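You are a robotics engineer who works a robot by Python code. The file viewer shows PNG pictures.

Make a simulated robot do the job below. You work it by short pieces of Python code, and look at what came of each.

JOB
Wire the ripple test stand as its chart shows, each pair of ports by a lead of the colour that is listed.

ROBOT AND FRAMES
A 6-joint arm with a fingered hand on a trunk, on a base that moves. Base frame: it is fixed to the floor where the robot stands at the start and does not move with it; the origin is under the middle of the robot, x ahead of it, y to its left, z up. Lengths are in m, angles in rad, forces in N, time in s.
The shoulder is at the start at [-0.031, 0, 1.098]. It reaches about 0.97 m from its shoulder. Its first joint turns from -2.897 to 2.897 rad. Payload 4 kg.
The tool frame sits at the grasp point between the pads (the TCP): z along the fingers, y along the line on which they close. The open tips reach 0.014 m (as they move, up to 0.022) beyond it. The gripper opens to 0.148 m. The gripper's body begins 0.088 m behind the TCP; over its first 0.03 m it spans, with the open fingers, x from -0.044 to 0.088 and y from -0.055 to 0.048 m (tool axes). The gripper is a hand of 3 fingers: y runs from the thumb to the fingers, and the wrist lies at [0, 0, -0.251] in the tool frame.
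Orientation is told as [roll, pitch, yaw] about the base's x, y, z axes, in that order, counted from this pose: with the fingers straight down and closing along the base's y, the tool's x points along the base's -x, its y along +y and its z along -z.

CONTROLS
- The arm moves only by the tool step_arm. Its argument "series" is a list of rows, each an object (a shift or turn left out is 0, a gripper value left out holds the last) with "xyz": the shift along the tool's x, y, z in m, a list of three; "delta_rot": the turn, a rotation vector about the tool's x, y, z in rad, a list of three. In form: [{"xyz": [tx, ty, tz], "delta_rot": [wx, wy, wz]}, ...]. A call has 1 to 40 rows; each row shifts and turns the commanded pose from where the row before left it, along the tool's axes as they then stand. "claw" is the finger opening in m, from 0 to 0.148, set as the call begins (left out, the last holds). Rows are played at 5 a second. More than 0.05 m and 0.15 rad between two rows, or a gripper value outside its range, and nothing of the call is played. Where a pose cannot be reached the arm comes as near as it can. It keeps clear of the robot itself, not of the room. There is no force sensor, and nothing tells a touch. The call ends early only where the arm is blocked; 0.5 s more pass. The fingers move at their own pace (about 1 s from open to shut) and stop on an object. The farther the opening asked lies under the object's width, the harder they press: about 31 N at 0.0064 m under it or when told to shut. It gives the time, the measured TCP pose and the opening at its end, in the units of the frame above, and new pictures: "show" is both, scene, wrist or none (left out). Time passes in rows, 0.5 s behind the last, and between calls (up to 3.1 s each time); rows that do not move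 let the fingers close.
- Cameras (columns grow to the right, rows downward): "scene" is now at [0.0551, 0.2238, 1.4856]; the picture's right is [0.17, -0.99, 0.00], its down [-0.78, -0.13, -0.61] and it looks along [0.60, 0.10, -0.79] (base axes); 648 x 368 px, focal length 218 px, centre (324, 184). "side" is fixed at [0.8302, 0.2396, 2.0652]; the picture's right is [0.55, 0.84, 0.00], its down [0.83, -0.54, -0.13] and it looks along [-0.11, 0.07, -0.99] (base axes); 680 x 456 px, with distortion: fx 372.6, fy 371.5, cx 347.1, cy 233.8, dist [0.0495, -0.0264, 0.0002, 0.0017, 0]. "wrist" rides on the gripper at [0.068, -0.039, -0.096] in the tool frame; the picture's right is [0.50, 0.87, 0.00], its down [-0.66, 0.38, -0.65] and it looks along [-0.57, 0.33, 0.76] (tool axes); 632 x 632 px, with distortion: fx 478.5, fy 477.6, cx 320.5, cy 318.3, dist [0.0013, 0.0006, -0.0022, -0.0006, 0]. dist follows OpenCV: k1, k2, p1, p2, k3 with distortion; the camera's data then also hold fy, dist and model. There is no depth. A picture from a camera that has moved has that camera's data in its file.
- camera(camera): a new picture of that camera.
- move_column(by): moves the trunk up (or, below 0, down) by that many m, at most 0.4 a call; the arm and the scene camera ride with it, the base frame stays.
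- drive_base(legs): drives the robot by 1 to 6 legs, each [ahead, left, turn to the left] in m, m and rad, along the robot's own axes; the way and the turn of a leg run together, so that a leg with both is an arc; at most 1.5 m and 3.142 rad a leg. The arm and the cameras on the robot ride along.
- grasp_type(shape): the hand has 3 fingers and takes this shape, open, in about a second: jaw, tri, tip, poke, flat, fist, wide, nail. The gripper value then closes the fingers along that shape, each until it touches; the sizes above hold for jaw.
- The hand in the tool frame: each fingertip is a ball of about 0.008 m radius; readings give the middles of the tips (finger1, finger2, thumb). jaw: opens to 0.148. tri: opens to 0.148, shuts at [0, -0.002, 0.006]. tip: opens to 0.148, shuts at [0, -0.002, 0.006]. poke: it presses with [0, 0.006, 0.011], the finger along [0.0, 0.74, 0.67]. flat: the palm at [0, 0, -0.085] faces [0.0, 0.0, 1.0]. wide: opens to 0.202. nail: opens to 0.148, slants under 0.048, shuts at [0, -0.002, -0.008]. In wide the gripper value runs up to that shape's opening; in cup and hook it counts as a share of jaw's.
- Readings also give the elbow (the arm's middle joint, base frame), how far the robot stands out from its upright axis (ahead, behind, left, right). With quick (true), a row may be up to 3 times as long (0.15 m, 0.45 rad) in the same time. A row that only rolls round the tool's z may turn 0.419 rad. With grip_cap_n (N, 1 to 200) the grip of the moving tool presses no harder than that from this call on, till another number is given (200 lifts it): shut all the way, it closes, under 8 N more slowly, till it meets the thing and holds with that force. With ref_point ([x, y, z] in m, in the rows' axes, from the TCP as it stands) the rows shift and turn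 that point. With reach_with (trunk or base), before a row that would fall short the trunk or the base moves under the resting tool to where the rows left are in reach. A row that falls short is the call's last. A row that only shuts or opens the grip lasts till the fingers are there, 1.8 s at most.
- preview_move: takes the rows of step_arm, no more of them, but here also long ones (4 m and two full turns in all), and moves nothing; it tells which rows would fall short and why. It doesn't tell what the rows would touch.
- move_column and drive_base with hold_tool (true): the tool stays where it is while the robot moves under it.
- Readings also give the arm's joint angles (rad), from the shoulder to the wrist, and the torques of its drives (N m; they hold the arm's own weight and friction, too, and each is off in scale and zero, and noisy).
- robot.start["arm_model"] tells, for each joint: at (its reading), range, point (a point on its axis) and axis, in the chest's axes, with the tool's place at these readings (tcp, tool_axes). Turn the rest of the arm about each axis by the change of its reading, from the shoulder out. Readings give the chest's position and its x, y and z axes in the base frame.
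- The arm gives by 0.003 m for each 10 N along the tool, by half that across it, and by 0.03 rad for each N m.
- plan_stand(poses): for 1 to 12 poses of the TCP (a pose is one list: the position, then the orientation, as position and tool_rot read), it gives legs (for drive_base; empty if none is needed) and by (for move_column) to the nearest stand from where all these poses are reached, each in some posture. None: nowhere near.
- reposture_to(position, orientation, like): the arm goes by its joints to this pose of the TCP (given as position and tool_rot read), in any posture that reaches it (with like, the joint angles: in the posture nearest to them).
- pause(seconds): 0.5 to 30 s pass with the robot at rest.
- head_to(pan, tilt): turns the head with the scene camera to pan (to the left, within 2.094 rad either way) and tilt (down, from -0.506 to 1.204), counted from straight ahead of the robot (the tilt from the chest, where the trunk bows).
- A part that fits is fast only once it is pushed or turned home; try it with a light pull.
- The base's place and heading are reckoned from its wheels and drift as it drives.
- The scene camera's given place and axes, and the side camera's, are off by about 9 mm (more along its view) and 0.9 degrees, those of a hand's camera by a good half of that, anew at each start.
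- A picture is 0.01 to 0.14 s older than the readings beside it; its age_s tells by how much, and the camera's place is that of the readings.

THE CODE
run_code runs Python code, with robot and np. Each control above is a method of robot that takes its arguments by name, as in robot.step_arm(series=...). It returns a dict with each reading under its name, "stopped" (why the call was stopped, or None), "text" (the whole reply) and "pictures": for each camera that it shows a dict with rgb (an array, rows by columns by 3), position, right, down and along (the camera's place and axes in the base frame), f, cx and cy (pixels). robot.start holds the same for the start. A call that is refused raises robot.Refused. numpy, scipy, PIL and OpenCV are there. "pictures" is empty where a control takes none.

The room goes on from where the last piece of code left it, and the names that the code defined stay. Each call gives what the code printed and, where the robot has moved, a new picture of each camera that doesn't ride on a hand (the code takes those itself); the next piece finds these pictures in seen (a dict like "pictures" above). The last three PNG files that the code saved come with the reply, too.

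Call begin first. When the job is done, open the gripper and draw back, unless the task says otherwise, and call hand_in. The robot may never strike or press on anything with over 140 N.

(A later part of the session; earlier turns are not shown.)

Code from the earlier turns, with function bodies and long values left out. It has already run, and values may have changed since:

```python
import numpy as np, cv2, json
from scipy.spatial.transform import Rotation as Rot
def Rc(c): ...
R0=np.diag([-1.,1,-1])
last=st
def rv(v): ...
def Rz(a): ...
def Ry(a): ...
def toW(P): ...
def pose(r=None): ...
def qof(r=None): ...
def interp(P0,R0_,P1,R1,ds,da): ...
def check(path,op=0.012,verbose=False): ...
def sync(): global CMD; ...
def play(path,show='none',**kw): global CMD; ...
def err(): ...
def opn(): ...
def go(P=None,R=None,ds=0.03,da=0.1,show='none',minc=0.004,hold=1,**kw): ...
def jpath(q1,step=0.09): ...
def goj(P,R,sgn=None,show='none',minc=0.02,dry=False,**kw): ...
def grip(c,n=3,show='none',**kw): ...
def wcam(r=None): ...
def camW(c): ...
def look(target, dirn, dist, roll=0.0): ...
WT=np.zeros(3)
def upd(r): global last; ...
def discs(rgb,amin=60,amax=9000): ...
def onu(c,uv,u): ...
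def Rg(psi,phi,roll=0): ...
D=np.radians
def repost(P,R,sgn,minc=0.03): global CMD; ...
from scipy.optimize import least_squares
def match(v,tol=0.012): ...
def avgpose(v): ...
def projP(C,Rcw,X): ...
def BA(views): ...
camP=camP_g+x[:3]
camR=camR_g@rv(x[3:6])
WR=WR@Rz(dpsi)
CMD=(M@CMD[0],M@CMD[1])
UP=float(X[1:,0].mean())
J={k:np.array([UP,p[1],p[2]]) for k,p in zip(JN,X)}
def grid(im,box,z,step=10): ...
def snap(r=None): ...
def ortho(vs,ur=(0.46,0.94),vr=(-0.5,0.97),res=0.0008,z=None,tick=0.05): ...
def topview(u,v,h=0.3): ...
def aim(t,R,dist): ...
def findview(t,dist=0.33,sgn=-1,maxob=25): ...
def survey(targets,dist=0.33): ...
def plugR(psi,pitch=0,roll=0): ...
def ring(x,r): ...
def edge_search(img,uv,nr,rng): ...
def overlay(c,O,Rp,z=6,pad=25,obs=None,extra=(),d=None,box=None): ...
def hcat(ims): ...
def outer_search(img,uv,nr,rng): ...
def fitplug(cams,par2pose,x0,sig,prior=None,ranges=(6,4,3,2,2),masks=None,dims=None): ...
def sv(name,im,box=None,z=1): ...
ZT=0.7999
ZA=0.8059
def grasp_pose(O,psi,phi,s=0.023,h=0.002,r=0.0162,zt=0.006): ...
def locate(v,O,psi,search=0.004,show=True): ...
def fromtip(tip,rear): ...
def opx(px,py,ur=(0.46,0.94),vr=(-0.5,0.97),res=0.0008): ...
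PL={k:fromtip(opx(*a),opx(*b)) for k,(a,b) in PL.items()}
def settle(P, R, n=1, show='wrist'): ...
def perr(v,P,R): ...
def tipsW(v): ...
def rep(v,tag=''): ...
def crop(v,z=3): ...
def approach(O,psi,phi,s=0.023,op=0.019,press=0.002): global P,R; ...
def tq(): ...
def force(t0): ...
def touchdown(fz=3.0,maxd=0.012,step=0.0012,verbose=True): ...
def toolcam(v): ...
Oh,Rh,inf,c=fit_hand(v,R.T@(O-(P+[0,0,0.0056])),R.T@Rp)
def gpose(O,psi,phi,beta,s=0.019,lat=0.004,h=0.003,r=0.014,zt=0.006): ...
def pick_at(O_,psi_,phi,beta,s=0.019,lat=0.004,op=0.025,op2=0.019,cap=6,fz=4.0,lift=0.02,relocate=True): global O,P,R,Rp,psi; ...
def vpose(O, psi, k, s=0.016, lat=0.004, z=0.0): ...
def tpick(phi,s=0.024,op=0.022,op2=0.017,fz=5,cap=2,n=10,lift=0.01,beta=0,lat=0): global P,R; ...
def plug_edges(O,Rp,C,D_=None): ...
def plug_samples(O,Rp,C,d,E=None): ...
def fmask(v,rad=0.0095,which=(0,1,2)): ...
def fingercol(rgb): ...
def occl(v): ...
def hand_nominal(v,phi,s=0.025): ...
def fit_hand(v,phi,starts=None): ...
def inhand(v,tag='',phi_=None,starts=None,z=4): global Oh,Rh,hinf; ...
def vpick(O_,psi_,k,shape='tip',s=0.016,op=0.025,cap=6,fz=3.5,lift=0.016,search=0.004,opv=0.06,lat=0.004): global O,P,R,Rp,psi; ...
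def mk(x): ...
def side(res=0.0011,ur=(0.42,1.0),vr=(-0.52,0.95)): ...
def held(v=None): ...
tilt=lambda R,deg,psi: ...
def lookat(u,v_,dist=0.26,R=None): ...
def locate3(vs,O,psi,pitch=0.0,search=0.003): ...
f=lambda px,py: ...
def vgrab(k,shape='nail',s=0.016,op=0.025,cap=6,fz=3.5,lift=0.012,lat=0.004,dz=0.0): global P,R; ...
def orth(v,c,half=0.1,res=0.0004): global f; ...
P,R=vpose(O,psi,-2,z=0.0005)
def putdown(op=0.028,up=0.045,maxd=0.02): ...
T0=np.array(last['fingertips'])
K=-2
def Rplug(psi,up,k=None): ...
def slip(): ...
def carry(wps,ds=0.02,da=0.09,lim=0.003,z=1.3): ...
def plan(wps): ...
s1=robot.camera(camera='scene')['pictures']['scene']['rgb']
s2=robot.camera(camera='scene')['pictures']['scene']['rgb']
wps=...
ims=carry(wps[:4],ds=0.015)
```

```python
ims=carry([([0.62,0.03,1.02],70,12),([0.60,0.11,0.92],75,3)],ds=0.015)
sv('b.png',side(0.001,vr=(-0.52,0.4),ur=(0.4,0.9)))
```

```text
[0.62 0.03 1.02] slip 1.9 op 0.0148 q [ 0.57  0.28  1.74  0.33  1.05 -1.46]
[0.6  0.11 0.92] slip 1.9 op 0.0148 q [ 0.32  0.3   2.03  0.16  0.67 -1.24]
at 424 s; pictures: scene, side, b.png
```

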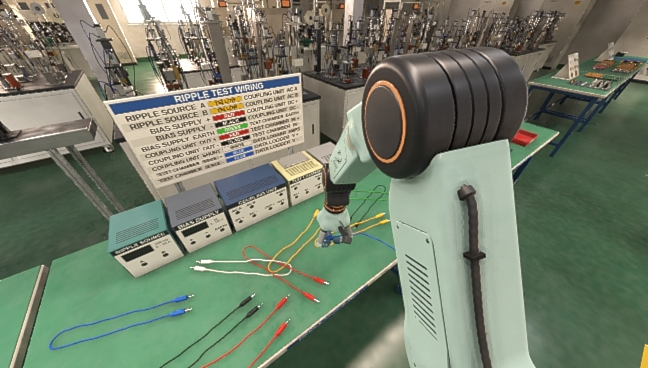

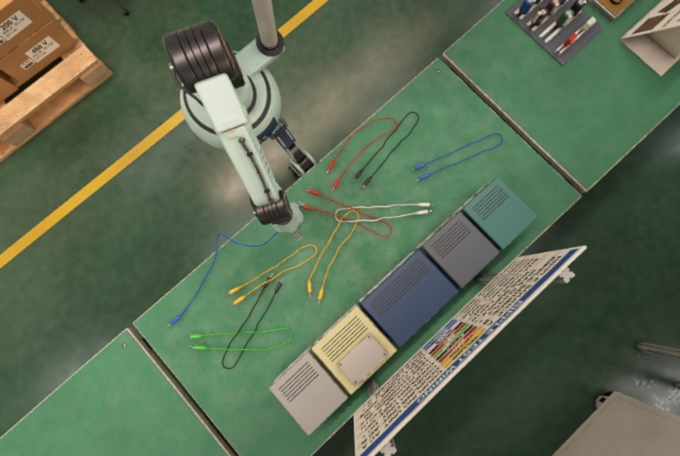

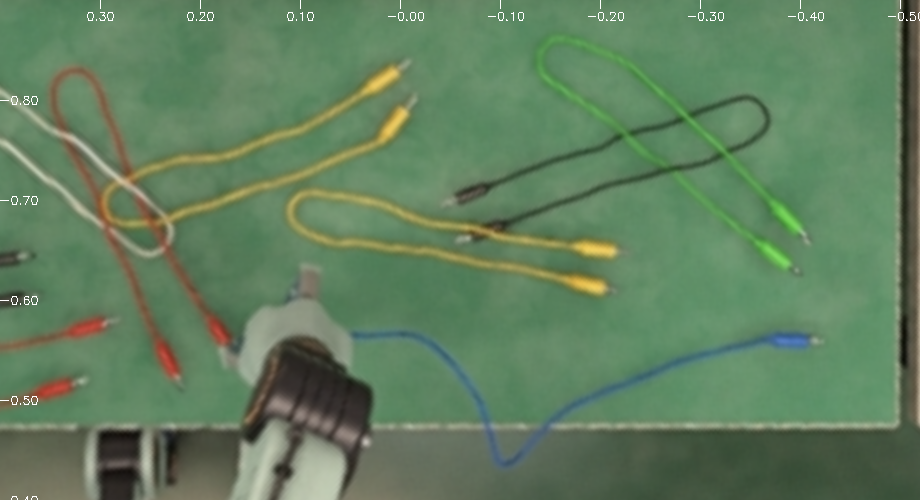

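```python
ims=carry([([0.645,0.175,0.86],62,0),([0.625,0.145,0.83],62,0),([0.62,0.14,0.812],62,0)],ds=0.012)
putdown(up=0.06);v=snap(grip(0.08,show='wrist'))
O,psi,Rp=locate(v,np.array([0.62,0.14,ZA])+0.016*np.array([np.cos(D(62)),np.sin(D(62)),0]),D(62),search=0.006)
PL['bl2b']=(O,psi)
go(CMD[0]+[0,0,0.08])
# look at the white plugs
vb=lookat(0.835,0.47,0.22,tilt(Rz(D(10))@R0,-10,0))
sv('a.png',hcat([overlay(v,O,Rp,z=2,pad=40),orth(vb,(0.835,0.47),0.07,0.00025)]));sv('b.png',side(0.0013))
```

```text
[0.64 0.18 0.86] slip 1.9 op 0.0147 q [ 0.12  0.47  1.94  0.03  0.57 -0.71]
[0.62 0.14 0.83] slip 1.9 op 0.0147 q [ 0.2   0.51  2.    0.06  0.48 -0.82]
[0.62 0.14 0.81] slip 1.9 op 0.0147 q [ 0.21  0.55  2.    0.07  0.44 -0.84]
plug [0.6367 0.157  0.8063] psi 56.6 roll 1.0 n 50 cost 12
at 443 s; pictures: scene, side, a.png, b.png
```

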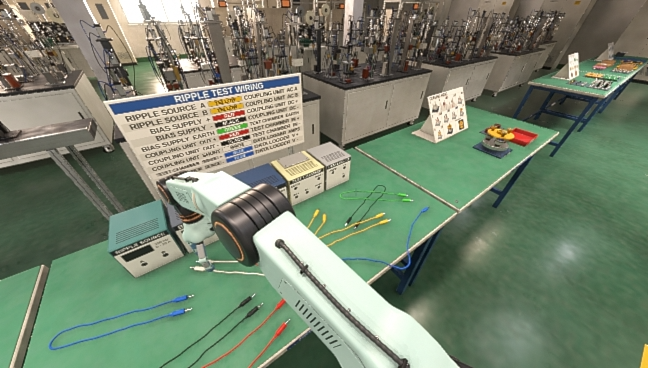

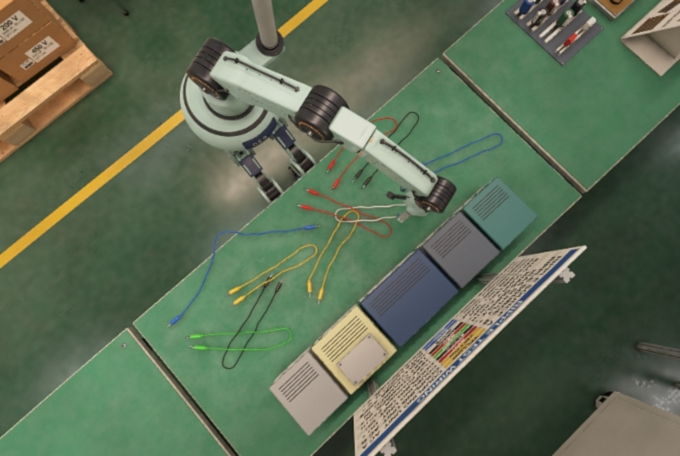

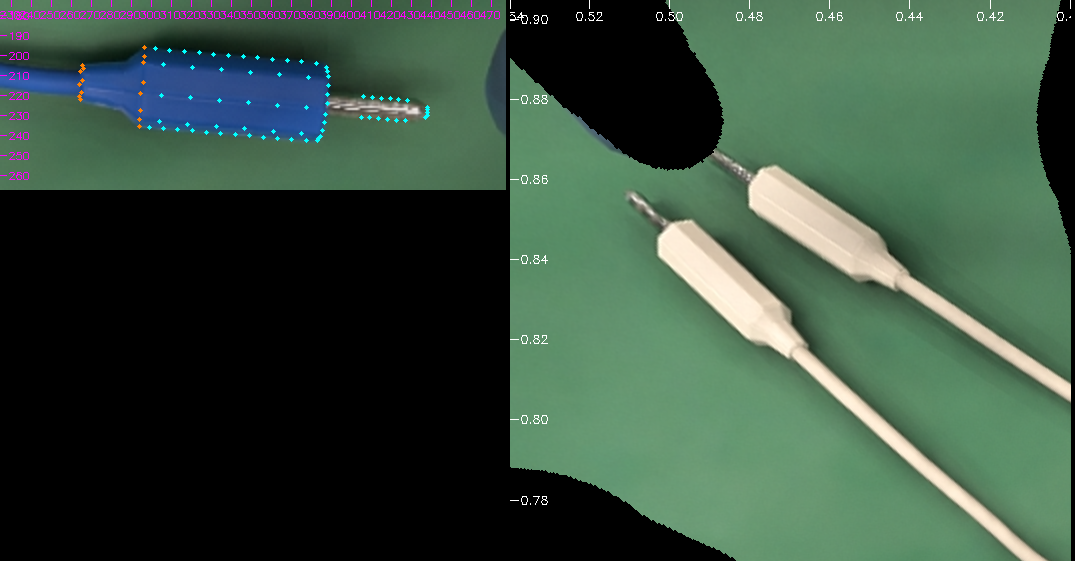

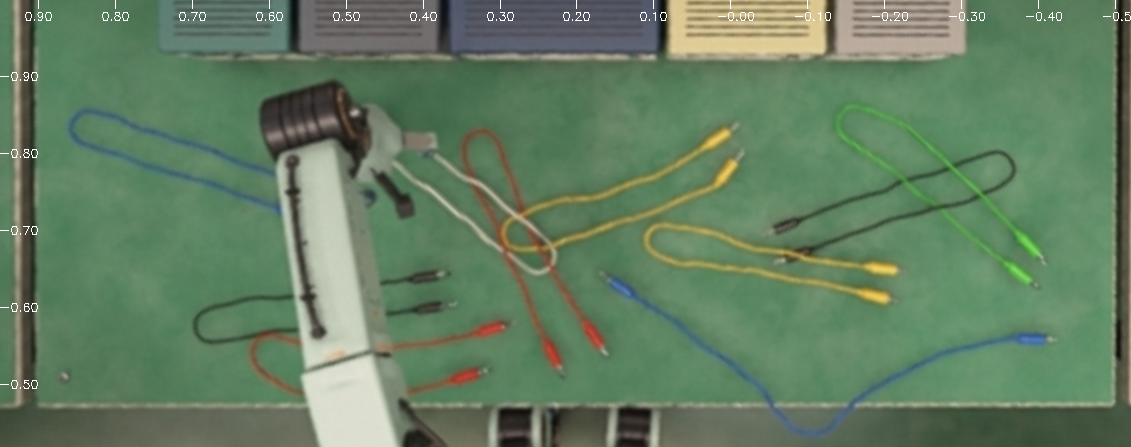

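```python
def basepose():
    x,y,h=last['robot x, y, heading'];p=toW([x,y,0]);return p[0],p[1],h-np.arctan2(WR[1,0],WR[0,0])
def pnp(v,ks=None,prior=True,tol=0.012):
    # refine the tool pose of a view on the jack discs
    m=match(v,tol);ks=[k for k in m if ks is None or k in ks]
    P0,R0_=v['tool']
    if not ks: return None
    X=np.array([J[k] for k in ks]);U=[]
    for k in ks:   # centre of the disc, free of the perspective bias
        Q=np.array([onu(v,p,UP) for p in m[k][4][::2]]);A_=np.c_[2*Q[:,1:],np.ones(len(Q))];c=np.linalg.lstsq(A_,(Q[:,1:]**2).sum(1),rcond=None)[0]
        U.append(projP(v['position'],Rc(v),np.array([UP,c[0],c[1]]))[0])
    U=np.array(U);sp,sr=(0.0008,0.0012) if prior is True else prior
    def f_(x):
        R=rv(x[3:])@R0_;P=P0+x[:3]
        return np.r_[((projP(P+R@camP,R@camR,X)-U)/0.2).ravel(),x[:3]/sp,x[3:]/sr]
    s=least_squares(f_,np.zeros(6),x_scale=0.001,loss='soft_l1');return s.x,ks,float(np.abs(s.fun[:-6]).mean()*0.2)
def reloc(vs):
    global WR,WT,CMD
    ms=[match(v,0.024) for v in vs]
    def f_(x):
        M=Rz(x[3]);c0=np.array([UP,basepose()[1],0]);res=[]
        for i,(v,m) in enumerate(zip(vs,ms)):
            d=x[4+6*i:10+6*i];P=M@(v['tool'][0]-c0)+c0+x[:3]+d[:3];R=rv(d[3:])@M@v['tool'][1]
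            res+=[((projP(P+R@camP,R@camR,np.array([J[k] for k in m]))-np.array([m[k][:2] for k in m]))/0.25).ravel(),d[:3]/0.0005,d[3:]/0.001]
        return np.concatenate(res+[[x[2]/0.002]])
    s=least_squares(f_,np.zeros(4+6*len(vs)),x_scale=0.001,loss='soft_l1');x=s.x
    M=Rz(x[3]);c0=np.array([UP,basepose()[1],0]);t=c0+x[:3]-M@c0
    WR=WR@M.T;WT=WT-WR@t;CMD=(M@CMD[0]+t,M@CMD[1])
    print('reloc',[list(m) for m in ms],(x[:4]*1e3).round(1),'rms',np.sqrt(np.mean(s.fun**2)).round(2),'base',np.round(basepose(),3))
def panelview(vv,du=0.0):
    if qof()[4]>0: P,R=look([UP,vv,0.86],[1,0,-0.6],0.33,0)
    else: P,R=np.array([0.77,vv+0.09,0.95]),Rg(D(12),D(22),D(-25))
    v=snap(goj(P,R,show='wrist'));return v
def drive(u=None,v=None):
    global CMD
    ub,vb_,h=basepose();u=ub if u is None else u;v=vb_ if v is None else v
    assert u<0.31 and -0.13<v<0.58
    d=Rz(-h)@np.array([u-ub,v-vb_,0]);p0,r0=pose()
    upd(robot.drive_base(legs=[[float(d[0]),float(d[1]),float(-h)]]))
    upd(robot.pause(seconds=1.0))
    CMD=snap()['tool'];print('base',np.round(basepose(),3))
print(basepose())
go([0.70,0.30,1.05],Rz(D(-20))@R0)
drive(0.23,0.44)
vs=[panelview(0.5),panelview(0.3)];reloc(vs)
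v=snap();print(pnp(v),err())
```

```text
(np.float64(0.21137300877050144), np.float64(0.2369471484599583), np.float64(-0.009309505920940458))
base [ 0.231  0.444 -0.002]
reloc [['A', 'B', 'B+', 'B-', 'BE', 'ACA'], ['B-', 'BE', 'DC+', 'DC-', 'OUT+', 'ACA', 'ACB', 'SH']] [ 0.4 -1.2  0.8 -1.8] rms 0.2 base [ 0.231  0.444 -0.004]
(array([ 0.    , -0.    ,  0.0003,  0.0003, -0.0001,  0.0001]), ['B-', 'BE', 'DC+', 'DC-', 'OUT+', 'ACA', 'ACB', 'SH'], 0.026168781786083173) (array([ 1.0094, -1.3708,  0.9532]), array([ 1.5385, -2.9392,  2.3323]))
at 454 s; pictures: scene, side
```

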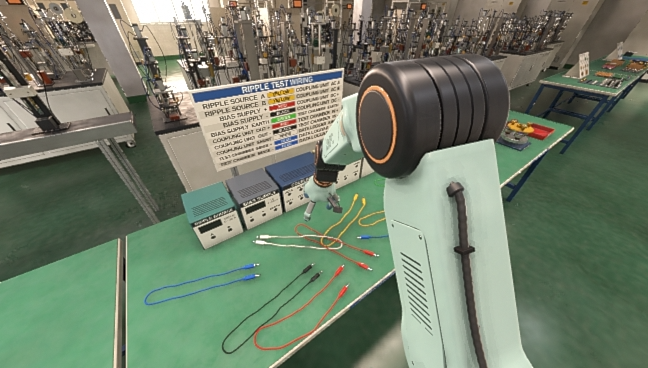

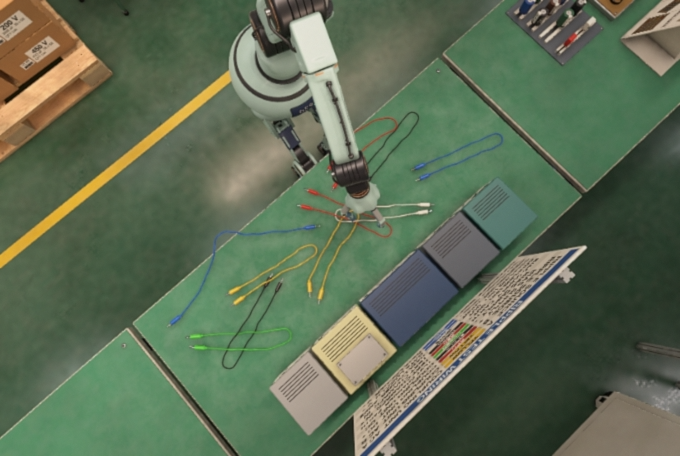

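```python
def nudge(p0,p1,yaw,fi=1,op=0.06,tiltdeg=12,h=0.0105):
    # one fingertip goes down at p0 and slides to p1
    if last['shape']!='tip': upd(robot.grasp_type(shape='tip'))
    grip(op,n=4,grip_cap_n=200)
    az=np.radians([30,150,-90][fi]);e=np.array([np.cos(az),np.sin(az),0]);t=e*(0.008+op/2)+[0,0,0.006]
    R=Rz(yaw)@R0;ew=R@e;R=rv(np.cross([0,0,1],ew)*np.radians(tiltdeg))@R
    Pf=lambda p,z:np.array([p[0],p[1],ZT+z])-R@t
    go(Pf(p0,0.06),R,minc=0.003);go(Pf(p0,0.025),R,hold=2,minc=0.002)
    v=snap();dp=Pf(p0,0.025)-v['tool'][0]
    t0=tq();v=snap(go(Pf(p0,h)+dp,R,ds=0.004,minc=-0.01,show='wrist'));print('force',force(t0).round(1),tipsW(v)[fi])
    go(Pf(p1,h)+dp,R,ds=0.005,minc=-0.01)
    v2=snap(go(Pf(p1,0.07),R,ds=0.02,minc=-0.01,show='wrist'));return v,v2
go([0.76,0.46,0.93],Rz(D(-72))@R0)
v,v2=nudge([0.831,0.459],[0.806,0.490],D(-72))
sv('a.png',hcat([v['rgb'],orth(v2,(0.82,0.48),0.08,0.00027)]))
```

```text
force [-0.2  1.   0.7] [0.8309 0.4576 0.8132]
at 466 s; pictures: scene, side, a.png
```

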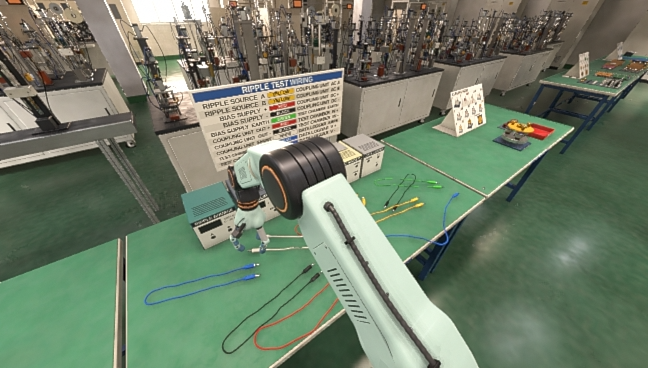

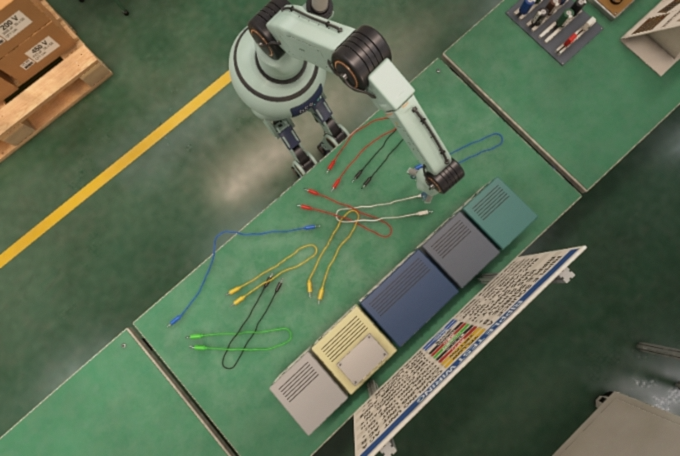

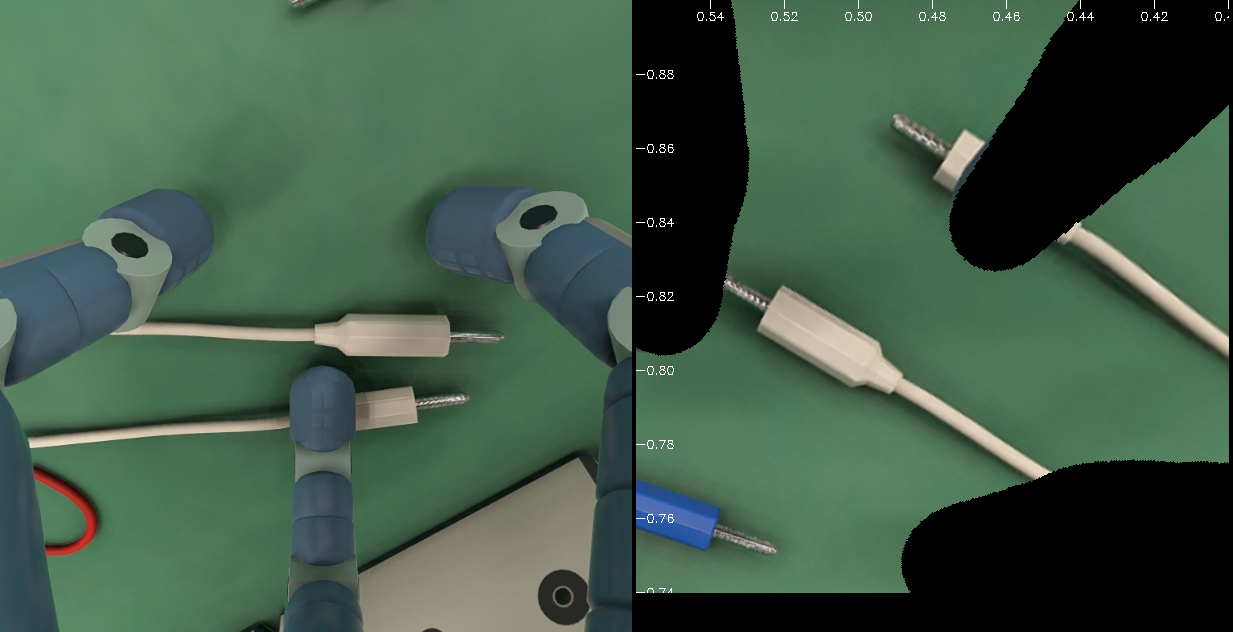

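```python
def vpick(O_,psi_,k,search=0.004,opv=0.06,hov=0.04,**kw):
    global O,psi,Rp,K,T0
    if last['shape']!='nail': upd(robot.grasp_type(shape='nail'))
    grip(opv,n=3,grip_cap_n=200)
    P,R=vpose(O_,psi_,k,z=0.0005)
    v=snap(go(P+[0,0,hov],R,show='wrist',hold=2,minc=0.002));O,psi,Rp=locate(v,O_,psi_,search=search)
    im=overlay(v,O,Rp,z=2,pad=40);Rp=plugR(psi)
    kw.setdefault('cap',5);kw.setdefault('lift',0.02)
    v,ims=vgrab(k,**kw);K=k;T0=np.array(last['fingertips'])
    return [im]+ims
go([0.76,0.45,0.93],Rz(D(60-120))@R0)
ims=vpick(*fromtip(f(892-636,116),f(1075-636,235)),-2)
wps=[([0.80,0.39,0.92],45,10),([0.72,0.30,1.02],0,30),([0.64,0.21,1.10],-50,55)]
plan(wps)
ims+=carry(wps)
sv('a.png',hcat(ims))
```

```text
plug [0.8593 0.4754 0.806 ] psi 57.0 roll -0.0 n 47 cost 10
down op 0.025 err [-2.5 -0.7 -0.2] tq [0.04, -20.89, 0.92, -4.74, -0.05, -0.2, -0.1] [[-1.4, 16.9, 2.2], [-18.1, -13.0, 1.5], [-35.7, 15.8, 2.7]]
shut op 0.018 err [-2.1 -0.7 -1.2] tq [-0.29, -22.61, 0.86, -5.14, 0.03, 0.23, -0.16] [[-4.9, 13.1, 1.9], [-17.8, -10.9, 1.9], [-30.7, 13.1, 2.0]]
up op 0.0168 err [-0.5 -0.6 16.7] tq [-0.66, -24.15, 0.77, -6.56, -0.02, 0.07, -0.05] [[-3.9, 11.8, 19.9], [-16.9, -12.1, 19.9], [-30.9, 12.0, 19.3]]
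[0.8, 0.39, 0.92] {'ok': True, 'margin': 1.065, 'dq': 0.065, 'q': array([ 0.14,  0.58,  1.5 ,  0.22,  0.81, -0.55]), 'sing': 0.81, 'table': 0.0173, 'box': 0.0345, 'chart': 0.2116}
[0.72, 0.3, 1.02] {'ok': True, 'margin': 0.523, 'dq': 0.07, 'q': array([ 0.36,  0.14,  2.04,  0.64,  0.39, -0.37]), 'sing': 0.39, 'table': 0.0173, 'box': 0.0345, 'chart': 0.2116}
[0.64, 0.21, 1.1] {'ok': True, 'margin': 0.215, 'dq': 0.905, 'q': array([ 0.25, -0.11,  2.35, -1.76,  0.48,  2.72]), 'sing': 0.07, 'table': 0.0173, 'box': 0.0345, 'chart': 0.2116}
[0.8  0.39 0.92] slip 1.8 op 0.0176 q [ 0.14  0.58  1.51  0.22  0.8  -0.55]
[0.72 0.3  1.02] slip 1.8 op 0.0173 q [ 0.36  0.13  2.06  0.66  0.37 -0.39]
Traceback (most recent call last):
  File "code67", line 16, in <module>
    ims+=carry(wps)
         ~~~~~^^^^^
  File "code58", line 10, in carry
    v=snap(go(p,Rplug(D(ps),D(up)),ds=ds,da=da,show='wrist',minc=-0.005));ims.append(grid(v['rgb'],(170,230,470,430),z,50))
           ~~^^^^^^^^^^^^^^^^^^^^^^^^^^^^^^^^^^^^^^^^^^^^^^^^^^^^^^^^^^^
RuntimeError: unsafe {'ok': True, 'margin': 0.214, 'dq': 0.907, 'q': array([ 0.25, -0.11,  2.35, -1.76,  0.48,  2.72]), 'sing': 0.07, 'table': 0.2065, 'box': 0.2002, 'chart': 0.3751}
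at 486 s; pictures: scene, side
```

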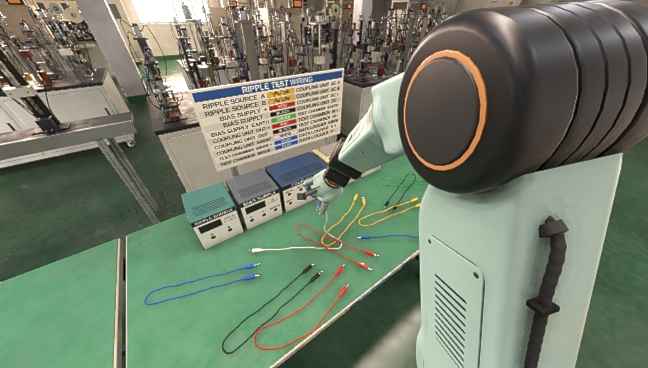

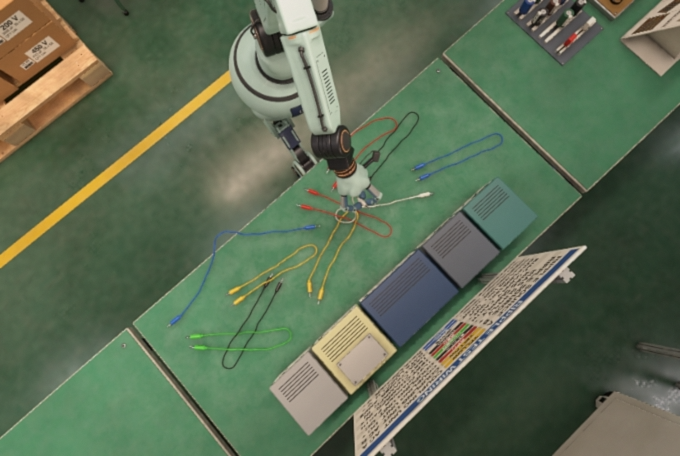

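```python
wps=[([0.64,0.21,1.10],30,52),([0.60,0.18,1.20],25,62),([0.59,0.17,1.30],20,66),([0.59,0.17,1.38],15,68)]
plan(wps)
r=upd(robot.head_to(pan=-0.45,tilt=0.8))
ims=carry(wps,ds=0.012)
sv('a.png',hcat(ims));sv('b.png',side(0.0013))
```

```text
[0.64, 0.21, 1.1] {'ok': True, 'margin': 0.467, 'dq': 0.291, 'q': array([ 0.94,  0.18,  2.  ,  1.19,  1.16, -1.62]), 'sing': 0.44, 'table': 0.2106, 'box': 0.2062, 'chart': 0.3809}
[0.6, 0.18, 1.2] {'ok': True, 'margin': 0.467, 'dq': 0.291, 'q': array([ 1.14,  0.07,  1.97,  1.27,  1.4 , -1.56]), 'sing': 0.44, 'table': 0.2106, 'box': 0.2062, 'chart': 0.3809}
[0.59, 0.17, 1.3] {'ok': True, 'margin': 0.467, 'dq': 0.291, 'q': array([ 1.22, -0.03,  1.85,  1.31,  1.49, -1.34]), 'sing': 0.44, 'table': 0.2106, 'box': 0.2062, 'chart': 0.3809}
[0.59, 0.17, 1.38] {'ok': True, 'margin': 0.467, 'dq': 0.291, 'q': array([ 1.26, -0.1 ,  1.72,  1.34,  1.5 , -1.12]), 'sing': 0.44, 'table': 0.2106, 'box': 0.2062, 'chart': 0.3809}
[0.64 0.21 1.1 ] slip 1.8 op 0.0168 q [ 0.94  0.18  2.    1.19  1.16 -1.62]
[0.6  0.18 1.2 ] slip 1.8 op 0.0168 q [ 1.13  0.08  1.96  1.27  1.4  -1.56]
[0.59 0.17 1.3 ] slip 1.8 op 0.0169 q [ 1.22 -0.03  1.85  1.31  1.5  -1.35]
[0.59 0.17 1.38] slip 1.8 op 0.0169 q [ 1.26 -0.1   1.73  1.34  1.51 -1.14]
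at 498 s; pictures: scene, side, a.png, b.png
```

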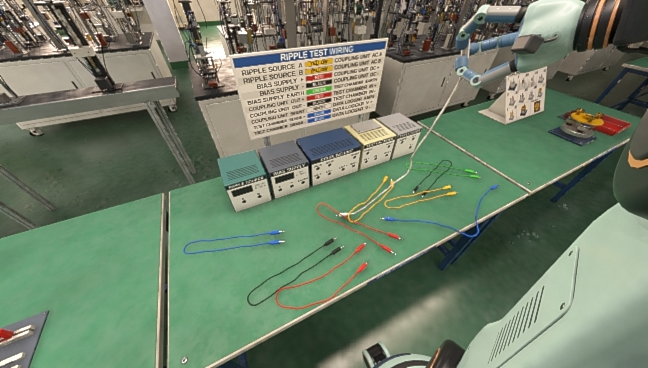

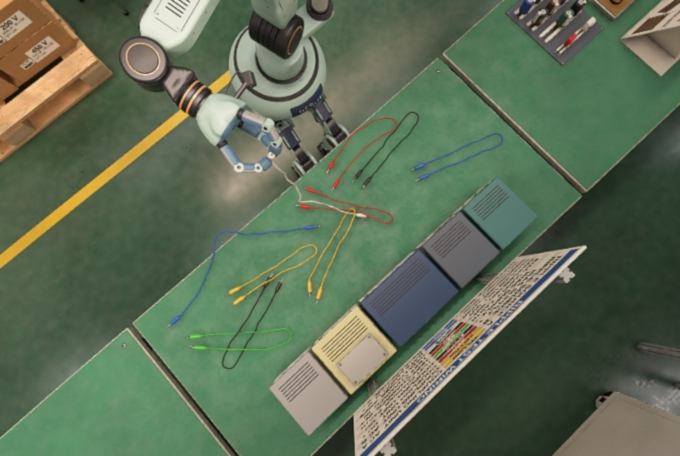

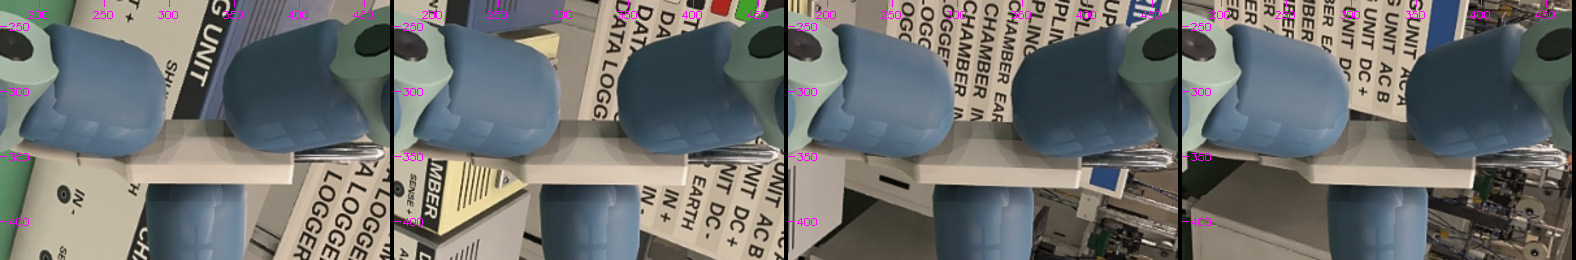

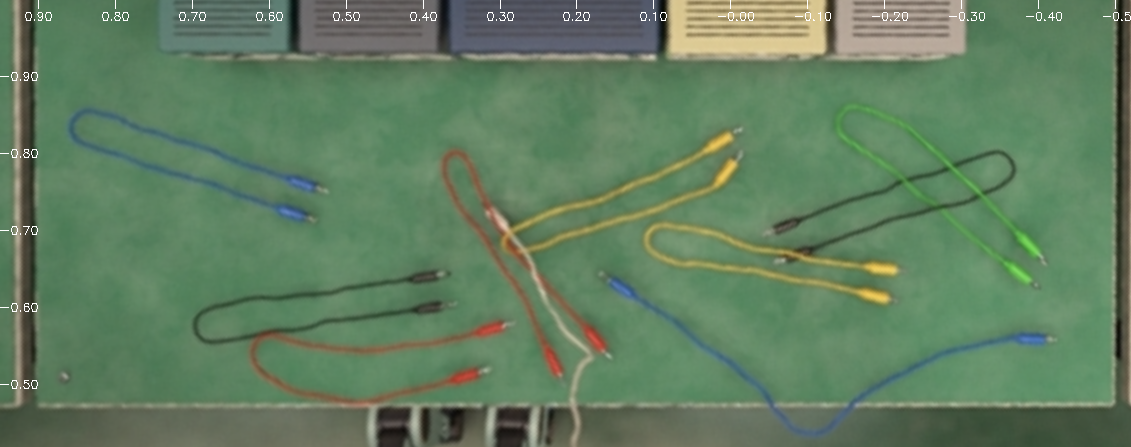

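```python
wps=[([0.66,0.26,1.46],10,66),([0.69,0.30,1.53],10,64)]
plan(wps)
ims=carry(wps,ds=0.009);s1=robot.camera(camera='scene')['pictures']['scene']['rgb']
sv('a.png',s1[130:290,230:450],z=4)
plan([([0.74,0.55,1.52],20,60),([0.72,0.80,1.50],45,65)])
```

```text
[0.66, 0.26, 1.46] {'ok': True, 'margin': 0.541, 'dq': 0.072, 'q': array([ 0.94, -0.24,  1.56,  1.18,  1.21, -0.69]), 'sing': 1.21, 'table': 0.563, 'box': 0.5264, 'chart': 0.4352}
[0.69, 0.3, 1.53] {'ok': True, 'margin': 0.541, 'dq': 0.075, 'q': array([ 0.78, -0.17,  1.24,  0.97,  1.22, -0.36]), 'sing': 1.21, 'table': 0.563, 'box': 0.5264, 'chart': 0.4133}
[0.66 0.26 1.46] slip 0.6 op 0.0165 q [ 0.95 -0.24  1.57  1.19  1.22 -0.7 ]
[0.69 0.3  1.53] slip 0.9 op 0.0164 q [ 0.78 -0.19  1.27  0.99  1.21 -0.38]
[0.74, 0.55, 1.52] {'ok': True, 'margin': 0.812, 'dq': 0.077, 'q': array([-0.14, -0.16,  1.17,  0.21,  0.96,  0.27]), 'sing': 0.96, 'table': 0.6437, 'box': 0.5767, 'chart': 0.3603}
[0.72, 0.8, 1.5] {'ok': True, 'margin': 0.812, 'dq': 0.077, 'q': array([-0.63,  0.02,  1.11,  0.16,  0.78,  0.25]), 'sing': 0.78, 'table': 0.6161, 'box': 0.5698, 'chart': 0.3603}
at 505 s; pictures: scene, side, a.png
```

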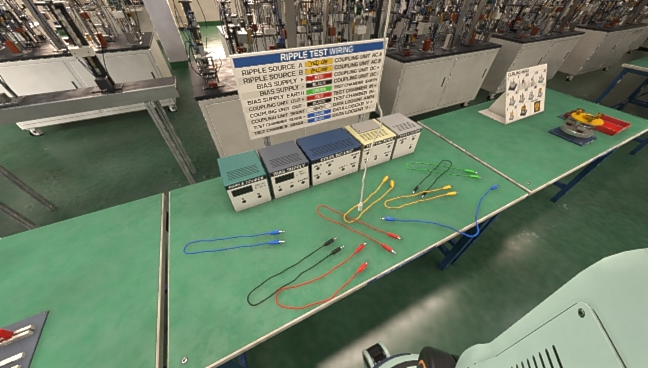

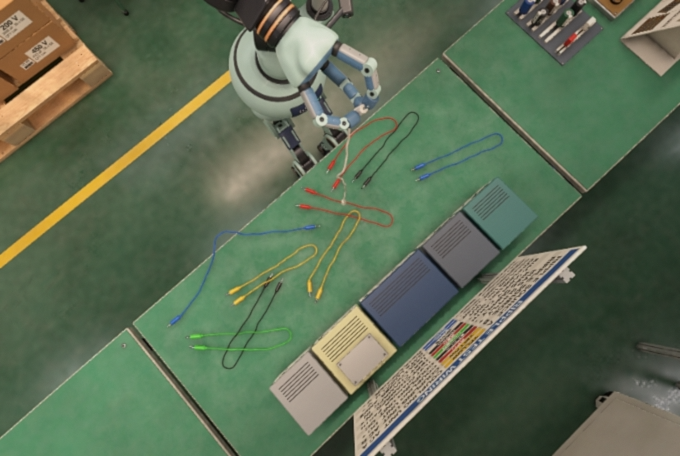

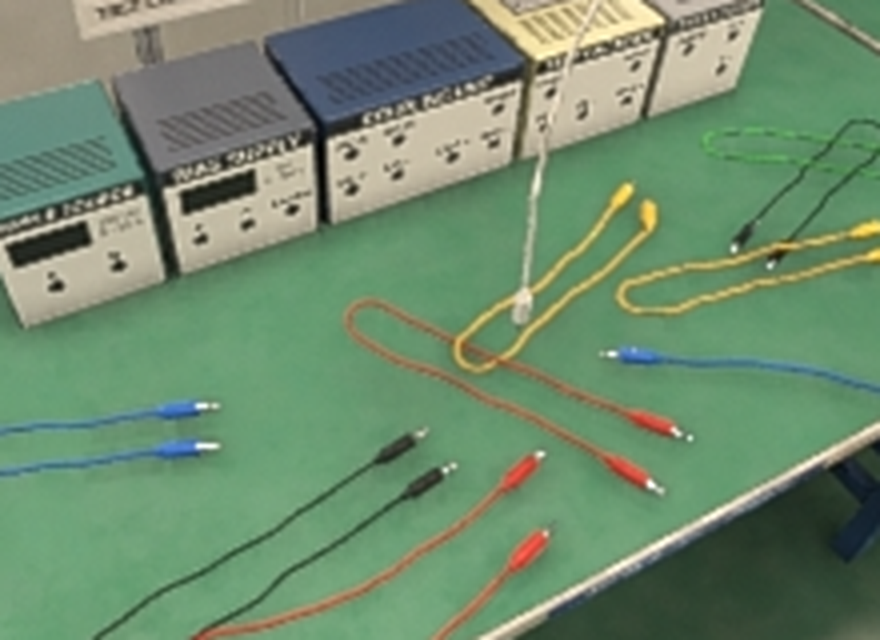

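```python
wps=[([0.76,0.58,1.52],20,62),([0.86,0.79,1.485],30,76),([0.80,0.92,1.33],35,50),([0.68,0.96,1.16],10,22),([0.585,0.88,0.98],-60,5),([0.56,0.80,0.86],-105,0)]
plan(wps)
ims=carry(wps[:2],ds=0.012);play([CMD]*10)
r=upd(robot.head_to(pan=0.2,tilt=0.8))
ims+=carry(wps[2:],ds=0.014)
sv('b.png',side(0.0013,vr=(0.2,1.2),ur=(0.4,1.15)))
```

```text
[0.76, 0.58, 1.52] {'ok': True, 'margin': 0.817, 'dq': 0.075, 'q': array([-0.24, -0.11,  1.14,  0.11,  0.89,  0.36]), 'sing': 0.89, 'table': 0.6361, 'box': 0.5705, 'chart': 0.3406}
[0.86, 0.79, 1.485] {'ok': True, 'margin': 0.817, 'dq': 0.075, 'q': array([-0.55,  0.25,  0.96, -0.08,  0.47,  0.52]), 'sing': 0.47, 'table': 0.5707, 'box': 0.5185, 'chart': 0.2672}
[0.8, 0.92, 1.33] {'ok': True, 'margin': 0.725, 'dq': 0.075, 'q': array([-0.78,  0.49,  0.76, -0.24,  0.91,  0.69]), 'sing': 0.47, 'table': 0.509, 'box': 0.4404, 'chart': 0.2672}
[0.68, 0.96, 1.16] {'ok': True, 'margin': 0.651, 'dq': 0.081, 'q': array([-0.98,  0.69,  0.74, -0.41,  1.36,  1.34]), 'sing': 0.47, 'table': 0.342, 'box': 0.3951, 'chart': 0.2672}
[0.585, 0.88, 0.98] {'ok': True, 'margin': 0.412, 'dq': 0.106, 'q': array([-0.92,  0.6 ,  1.38, -0.23,  1.12,  2.59]), 'sing': 0.47, 'table': 0.1651, 'box': 0.3442, 'chart': 0.2672}
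[0.56, 0.8, 0.86] {'ok': True, 'margin': -0.284, 'dq': 0.106, 'q': array([-0.8 ,  0.58,  1.8 , -0.18,  0.66,  3.29]), 'sing': 0.47, 'table': 0.0461, 'box': 0.2689, 'chart': 0.2672}
[0.76 0.58 1.52] slip 0.9 op 0.017 q [-0.25 -0.13  1.17  0.1   0.87  0.37]
[0.86 0.79 1.48] slip 0.9 op 0.0165 q [-0.55  0.23  0.99 -0.09  0.45  0.53]
[0.8  0.92 1.33] slip 0.9 op 0.0167 q [-0.78  0.49  0.76 -0.25  0.92  0.7 ]
[0.68 0.96 1.16] slip 0.9 op 0.0164 q [-0.99  0.68  0.75 -0.41  1.35  1.35]
[0.58 0.88 0.98] slip 0.9 op 0.0163 q [-0.93  0.6   1.38 -0.23  1.12  2.6 ]
Traceback (most recent call last):
  File "code70", line 6, in <module>
    ims+=carry(wps[2:],ds=0.014)
         ~~~~~^^^^^^^^^^^^^^^^^^
  File "code58", line 10, in carry
    v=snap(go(p,Rplug(D(ps),D(up)),ds=ds,da=da,show='wrist',minc=-0.005));ims.append(grid(v['rgb'],(170,230,470,430),z,50))
           ~~^^^^^^^^^^^^^^^^^^^^^^^^^^^^^^^^^^^^^^^^^^^^^^^^^^^^^^^^^^^
RuntimeError: unsafe {'ok': True, 'margin': -0.284, 'dq': 0.065, 'q': array([-0.8 ,  0.58,  1.8 , -0.18,  0.66,  3.29]), 'sing': 0.66, 'table': 0.0461, 'box': 0.2689, 'chart': 0.4623}
at 532 s; pictures: scene, side
```

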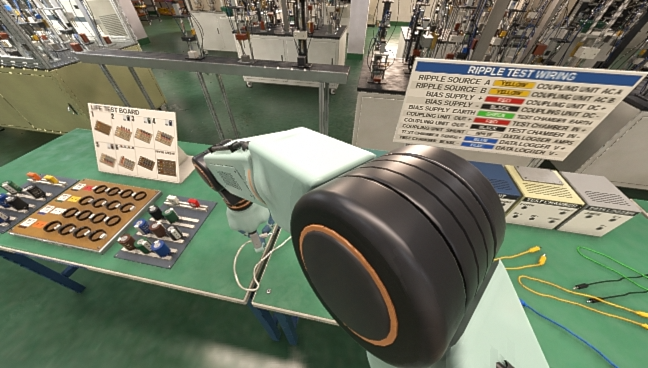

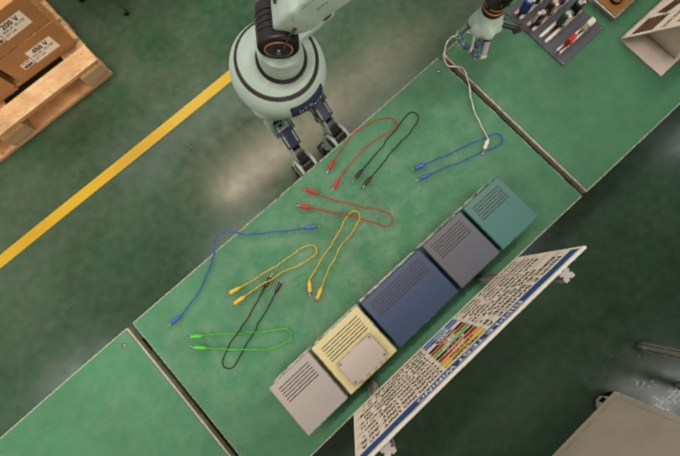

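```python
wps=[([0.64,0.78,0.90],-55,0),([0.675,0.73,0.83],-50,0),([0.675,0.73,0.812],-50,0)]
plan(wps)
ims=carry(wps,ds=0.014)
putdown(up=0.06);v=snap(grip(0.08,show='wrist'))
O,psi,Rp=locate(v,np.array([0.675,0.73,ZA])+0.016*np.array([np.cos(D(-50)),np.sin(D(-50)),0]),D(-50),search=0.006)
PL['wa']=(O,psi);im=overlay(v,O,Rp,z=2,pad=40)
go(CMD[0]+[0,0,0.12]);go([0.62,0.50,1.0],Rz(D(-60))@R0)
sv('a.png',im);sv('b.png',side(0.0013,vr=(-0.1,1.2),ur=(0.4,1.0)))
```

```text
[0.64, 0.78, 0.9] {'ok': True, 'margin': 0.454, 'dq': 0.058, 'q': array([-0.68,  0.59,  1.6 , -0.13,  0.83,  2.24]), 'sing': 0.83, 'table': 0.0861, 'box': 0.2348, 'chart': 0.416}
[0.675, 0.73, 0.83] {'ok': True, 'margin': 0.454, 'dq': 0.058, 'q': array([-0.55,  0.7 ,  1.6 , -0.13,  0.7 ,  2.04]), 'sing': 0.7, 'table': 0.0161, 'box': 0.1809, 'chart': 0.3713}
[0.675, 0.73, 0.812] {'ok': True, 'margin': 0.454, 'dq': 0.058, 'q': array([-0.55,  0.74,  1.6 , -0.13,  0.67,  2.04]), 'sing': 0.67, 'table': -0.0019, 'box': 0.1809, 'chart': 0.3713}
[0.64 0.78 0.9 ] slip 0.9 op 0.0163 q [-0.68  0.59  1.61 -0.13  0.83  2.24]
[0.68 0.73 0.83] slip 0.9 op 0.0163 q [-0.56  0.7   1.62 -0.13  0.69  2.04]
[0.68 0.73 0.81] slip 0.9 op 0.0163 q [-0.55  0.73  1.62 -0.13  0.66  2.04]
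plug [0.6813 0.7113 0.8061] psi -52.2 roll -3.0 n 51 cost 9
at 553 s; pictures: scene, side, a.png, b.png
```

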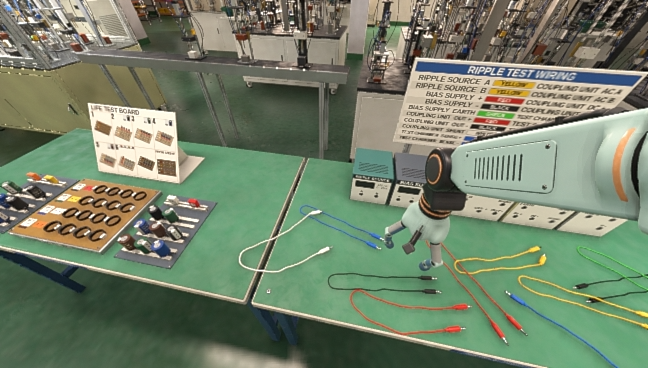

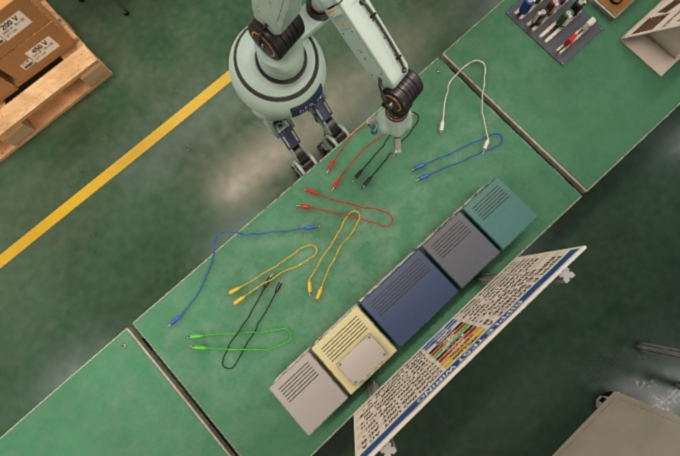

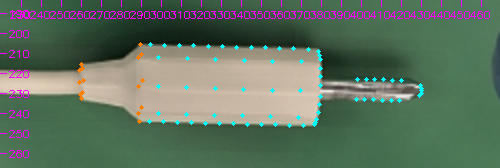

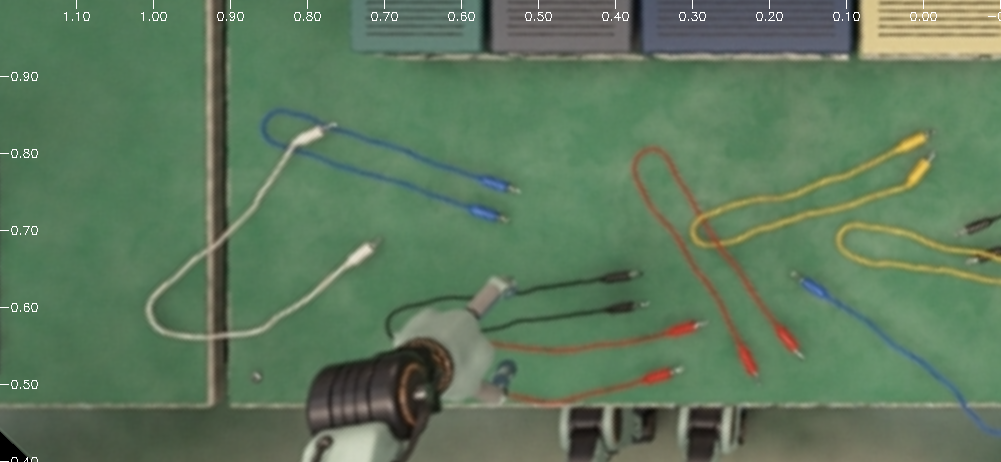

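```python
phi=D(37)
def goto_any(P,R,sgn,minc=0.015):
    if np.sign(qof()[4])==sgn:
        try: return goj(P,R,sgn,minc=minc)
        except RuntimeError as e: print('goj refused',str(e)[:160])
    return repost(P,R,sgn,minc=minc)
def tgrab(s=0.024,op=0.022,op2=0.017,fz=5,cap=2.5,lift=0.012,dz=0.0):
    global P,R,T0
    P,R=gpose(O,psi,phi,0,s-0.5*0.0145*np.sin(phi),0,r=0.0145);P=P+[0,0,dz]
    grip(op,n=2,grip_cap_n=200)
    go(P+[0,0,0.016],R,ds=0.015,minc=-0.003,hold=2)
    v=snap();dp=P+[0,0,0.016]-v['tool'][0];dr=Rot.from_matrix(R@v['tool'][1].T).as_rotvec()
    v=snap(go(P+dp+[0,0,0.004],rv(0.5*dr)@R,ds=0.004,minc=-0.01,hold=1,show='wrist'))
    e=P-v['tool'][0];e[2]=0
    play([(CMD[0]+0.7*e,CMD[1])]*2,claw=op2)
    touchdown(fz,maxd=0.011,verbose=False);v=snap();rep(v,'down')
    v=snap(grip(0.0,n=9,show='wrist',grip_cap_n=cap));rep(v,'shut')
    v=snap(go(CMD[0]+[0,0,lift],ds=0.004,show='wrist',minc=-0.03));T0=np.array(last['fingertips'])
    return v
def tpick(O_,psi_,search=0.004,sgn=-1,**kw):
    global O,psi,Rp
    if last['shape']!='tip': upd(robot.grasp_type(shape='tip'))
    grip(0.07,n=3,grip_cap_n=200)
    P,R=gpose(O_,psi_,phi,0,0.02,0)
    goto_any(P+[0,0,0.11],R,sgn)
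    v=snap(go(P+[0,0,0.045],R,show='wrist',hold=2));O,psi,Rp=locate(v,O_,psi_,search=search)
    im=overlay(v,O,Rp,z=3,pad=40);Rp=plugR(psi)
    v=tgrab(**kw)
    return v,[im,inhand(v,'held',z=3)]
v,ims=tpick(*PL['k1a'])
sv('a.png',hcat(ims))
```

```text
plug [0.6431 0.3805 0.8057] psi -81.2 roll 3.0 n 46 cost 15
down op 0.0155 err [0.6 1.6 0.6] tq [-2.05, -14.5, 0.84, -1.43, 0.44, 1.19, -0.12] [[-11.2, 0.6, 22.7], [-24.9, -14.6, 3.5], [-25.3, 14.1, 2.7]]
shut op 0.0106 err [ 0.6  1.6 -1.7] tq [-0.92, -16.55, 0.99, -1.42, 0.24, 0.18, -0.14] [[-18.9, 1.2, 13.0], [-24.6, -12.4, 3.2], [-26.0, 10.8, 2.8]]
held op 0.0102 tip [13.5  8.4 41. ] x [-0.8  0.2 -0.5  1.7  1.6  0.8] world psi,elev [-80.3  -1.5] n 22 c 7.4 tips [[-17.6, 1.8, 13.0], [-23.9, -12.3, 3.1], [-24.6, 12.7, 2.5]]
at 572 s; pictures: scene, side, a.png
```

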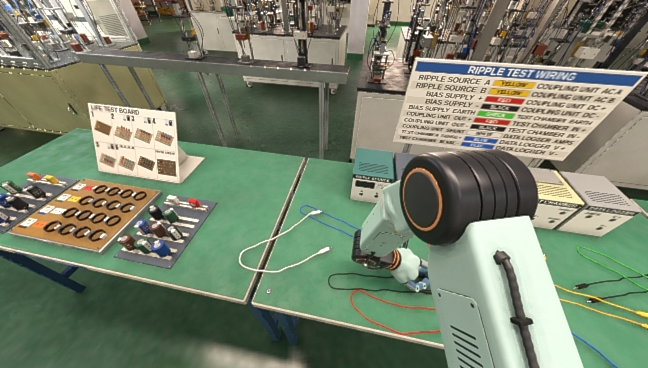

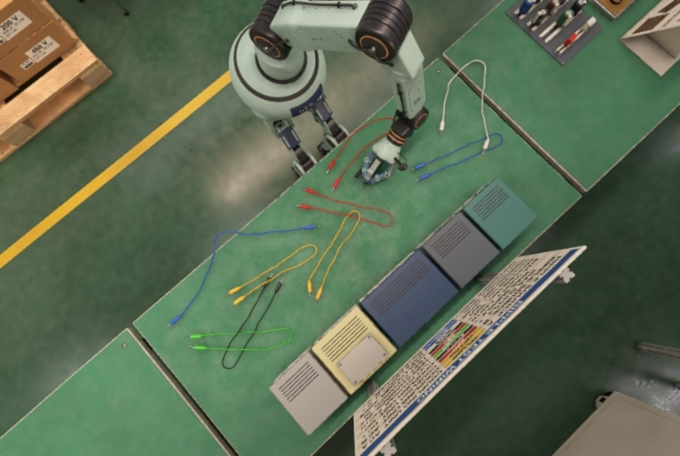

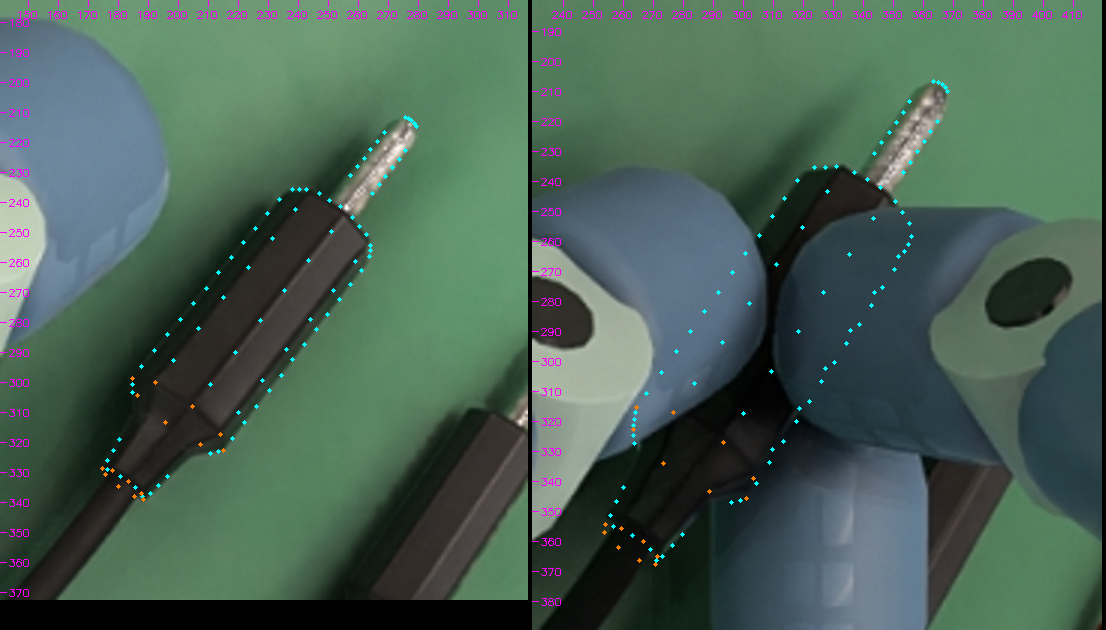

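```python
def hand_for(tip,psi_=0.0,elev=0.0,Rref=None):
    # tool pose that puts the held plug's tip at tip with the given heading, keeping the hand's roll symmetric
    a=Rz(psi_)@Ry(-elev)@[1.,0,0];R=Rg(psi_,phi-elev) if Rref is None else Rref
    cur=R@Rh[:,0];ax=np.cross(cur,a);R=rv(ax/max(1e-9,np.linalg.norm(ax))*np.arcsin(min(1,np.linalg.norm(ax))))@R
    return np.array(tip)-R@(Oh+Rh[:,0]*0.018),R
def pinpix(v):
    return projP(camP,camR,Oh+Rh[:,0]*0.018)[0].round(1)
def tcarry(wps,ds=0.012,da=0.06):
    for tip,ps,el in wps:
        P_,R_=hand_for(tip,D(ps),D(el))
        v=snap(go(P_,R_,ds=ds,da=da,show='wrist',minc=-0.004));print(np.round(tip,3),'slip',round(slip()*1e3,1),'op',last['opening'],qof().round(2))
        if slip()>0.004: raise RuntimeError('slip')
    return v
jk='DC-'
v=tcarry([([0.66,0.34,0.85],-75,5),([0.80,0.23,0.86],-45,5)]);ims=[inhand(v,'mid',z=3)]
v=tcarry([(J[jk]-[0.03,0,0],0,0)]);ims.append(inhand(v,'pre',z=3))
print(pnp(v))
sv('a.png',hcat(ims+[v['rgb']]))
```

```text
[0.66 0.34 0.85] slip 0.0 op 0.01 [-0.36  0.72  2.05  1.78 -1.13  0.8 ]
[0.8  0.23 0.86] slip 1.6 op 0.0099 [ 0.05  0.68  2.08  0.85 -0.88  0.86]
mid op 0.0099 tip [13.8  9.3 40.7] x [-0.3 -0.2  0.8 -2.8  0.1 -0.3] world psi,elev [-45.8   6.5] n 21 c 5.8 tips [[-18.3, 1.5, 12.8], [-24.4, -12.3, 0.5], [-25.0, 12.3, 3.9]]
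[0.892 0.252 0.845] slip 0.8 op 0.0106 [ 0.39  0.74  1.85 -0.66 -0.6   1.43]
pre op 0.0106 tip [13.7 10.3 41.1] x [-0.1 -0.7 -0.2 -9.6 -0.3 -1.3] world psi,elev [-0.9  0.4] n 20 c 6.0 tips [[-18.5, -1.6, 13.8], [-24.0, -12.7, 1.1], [-25.8, 11.8, 5.5]]
(array([ 0.0005,  0.0006, -0.0003, -0.0003,  0.0002,  0.0001]), ['DC-', 'ACB'], 0.03333463620761279)
at 582 s; pictures: scene, side, a.png
```

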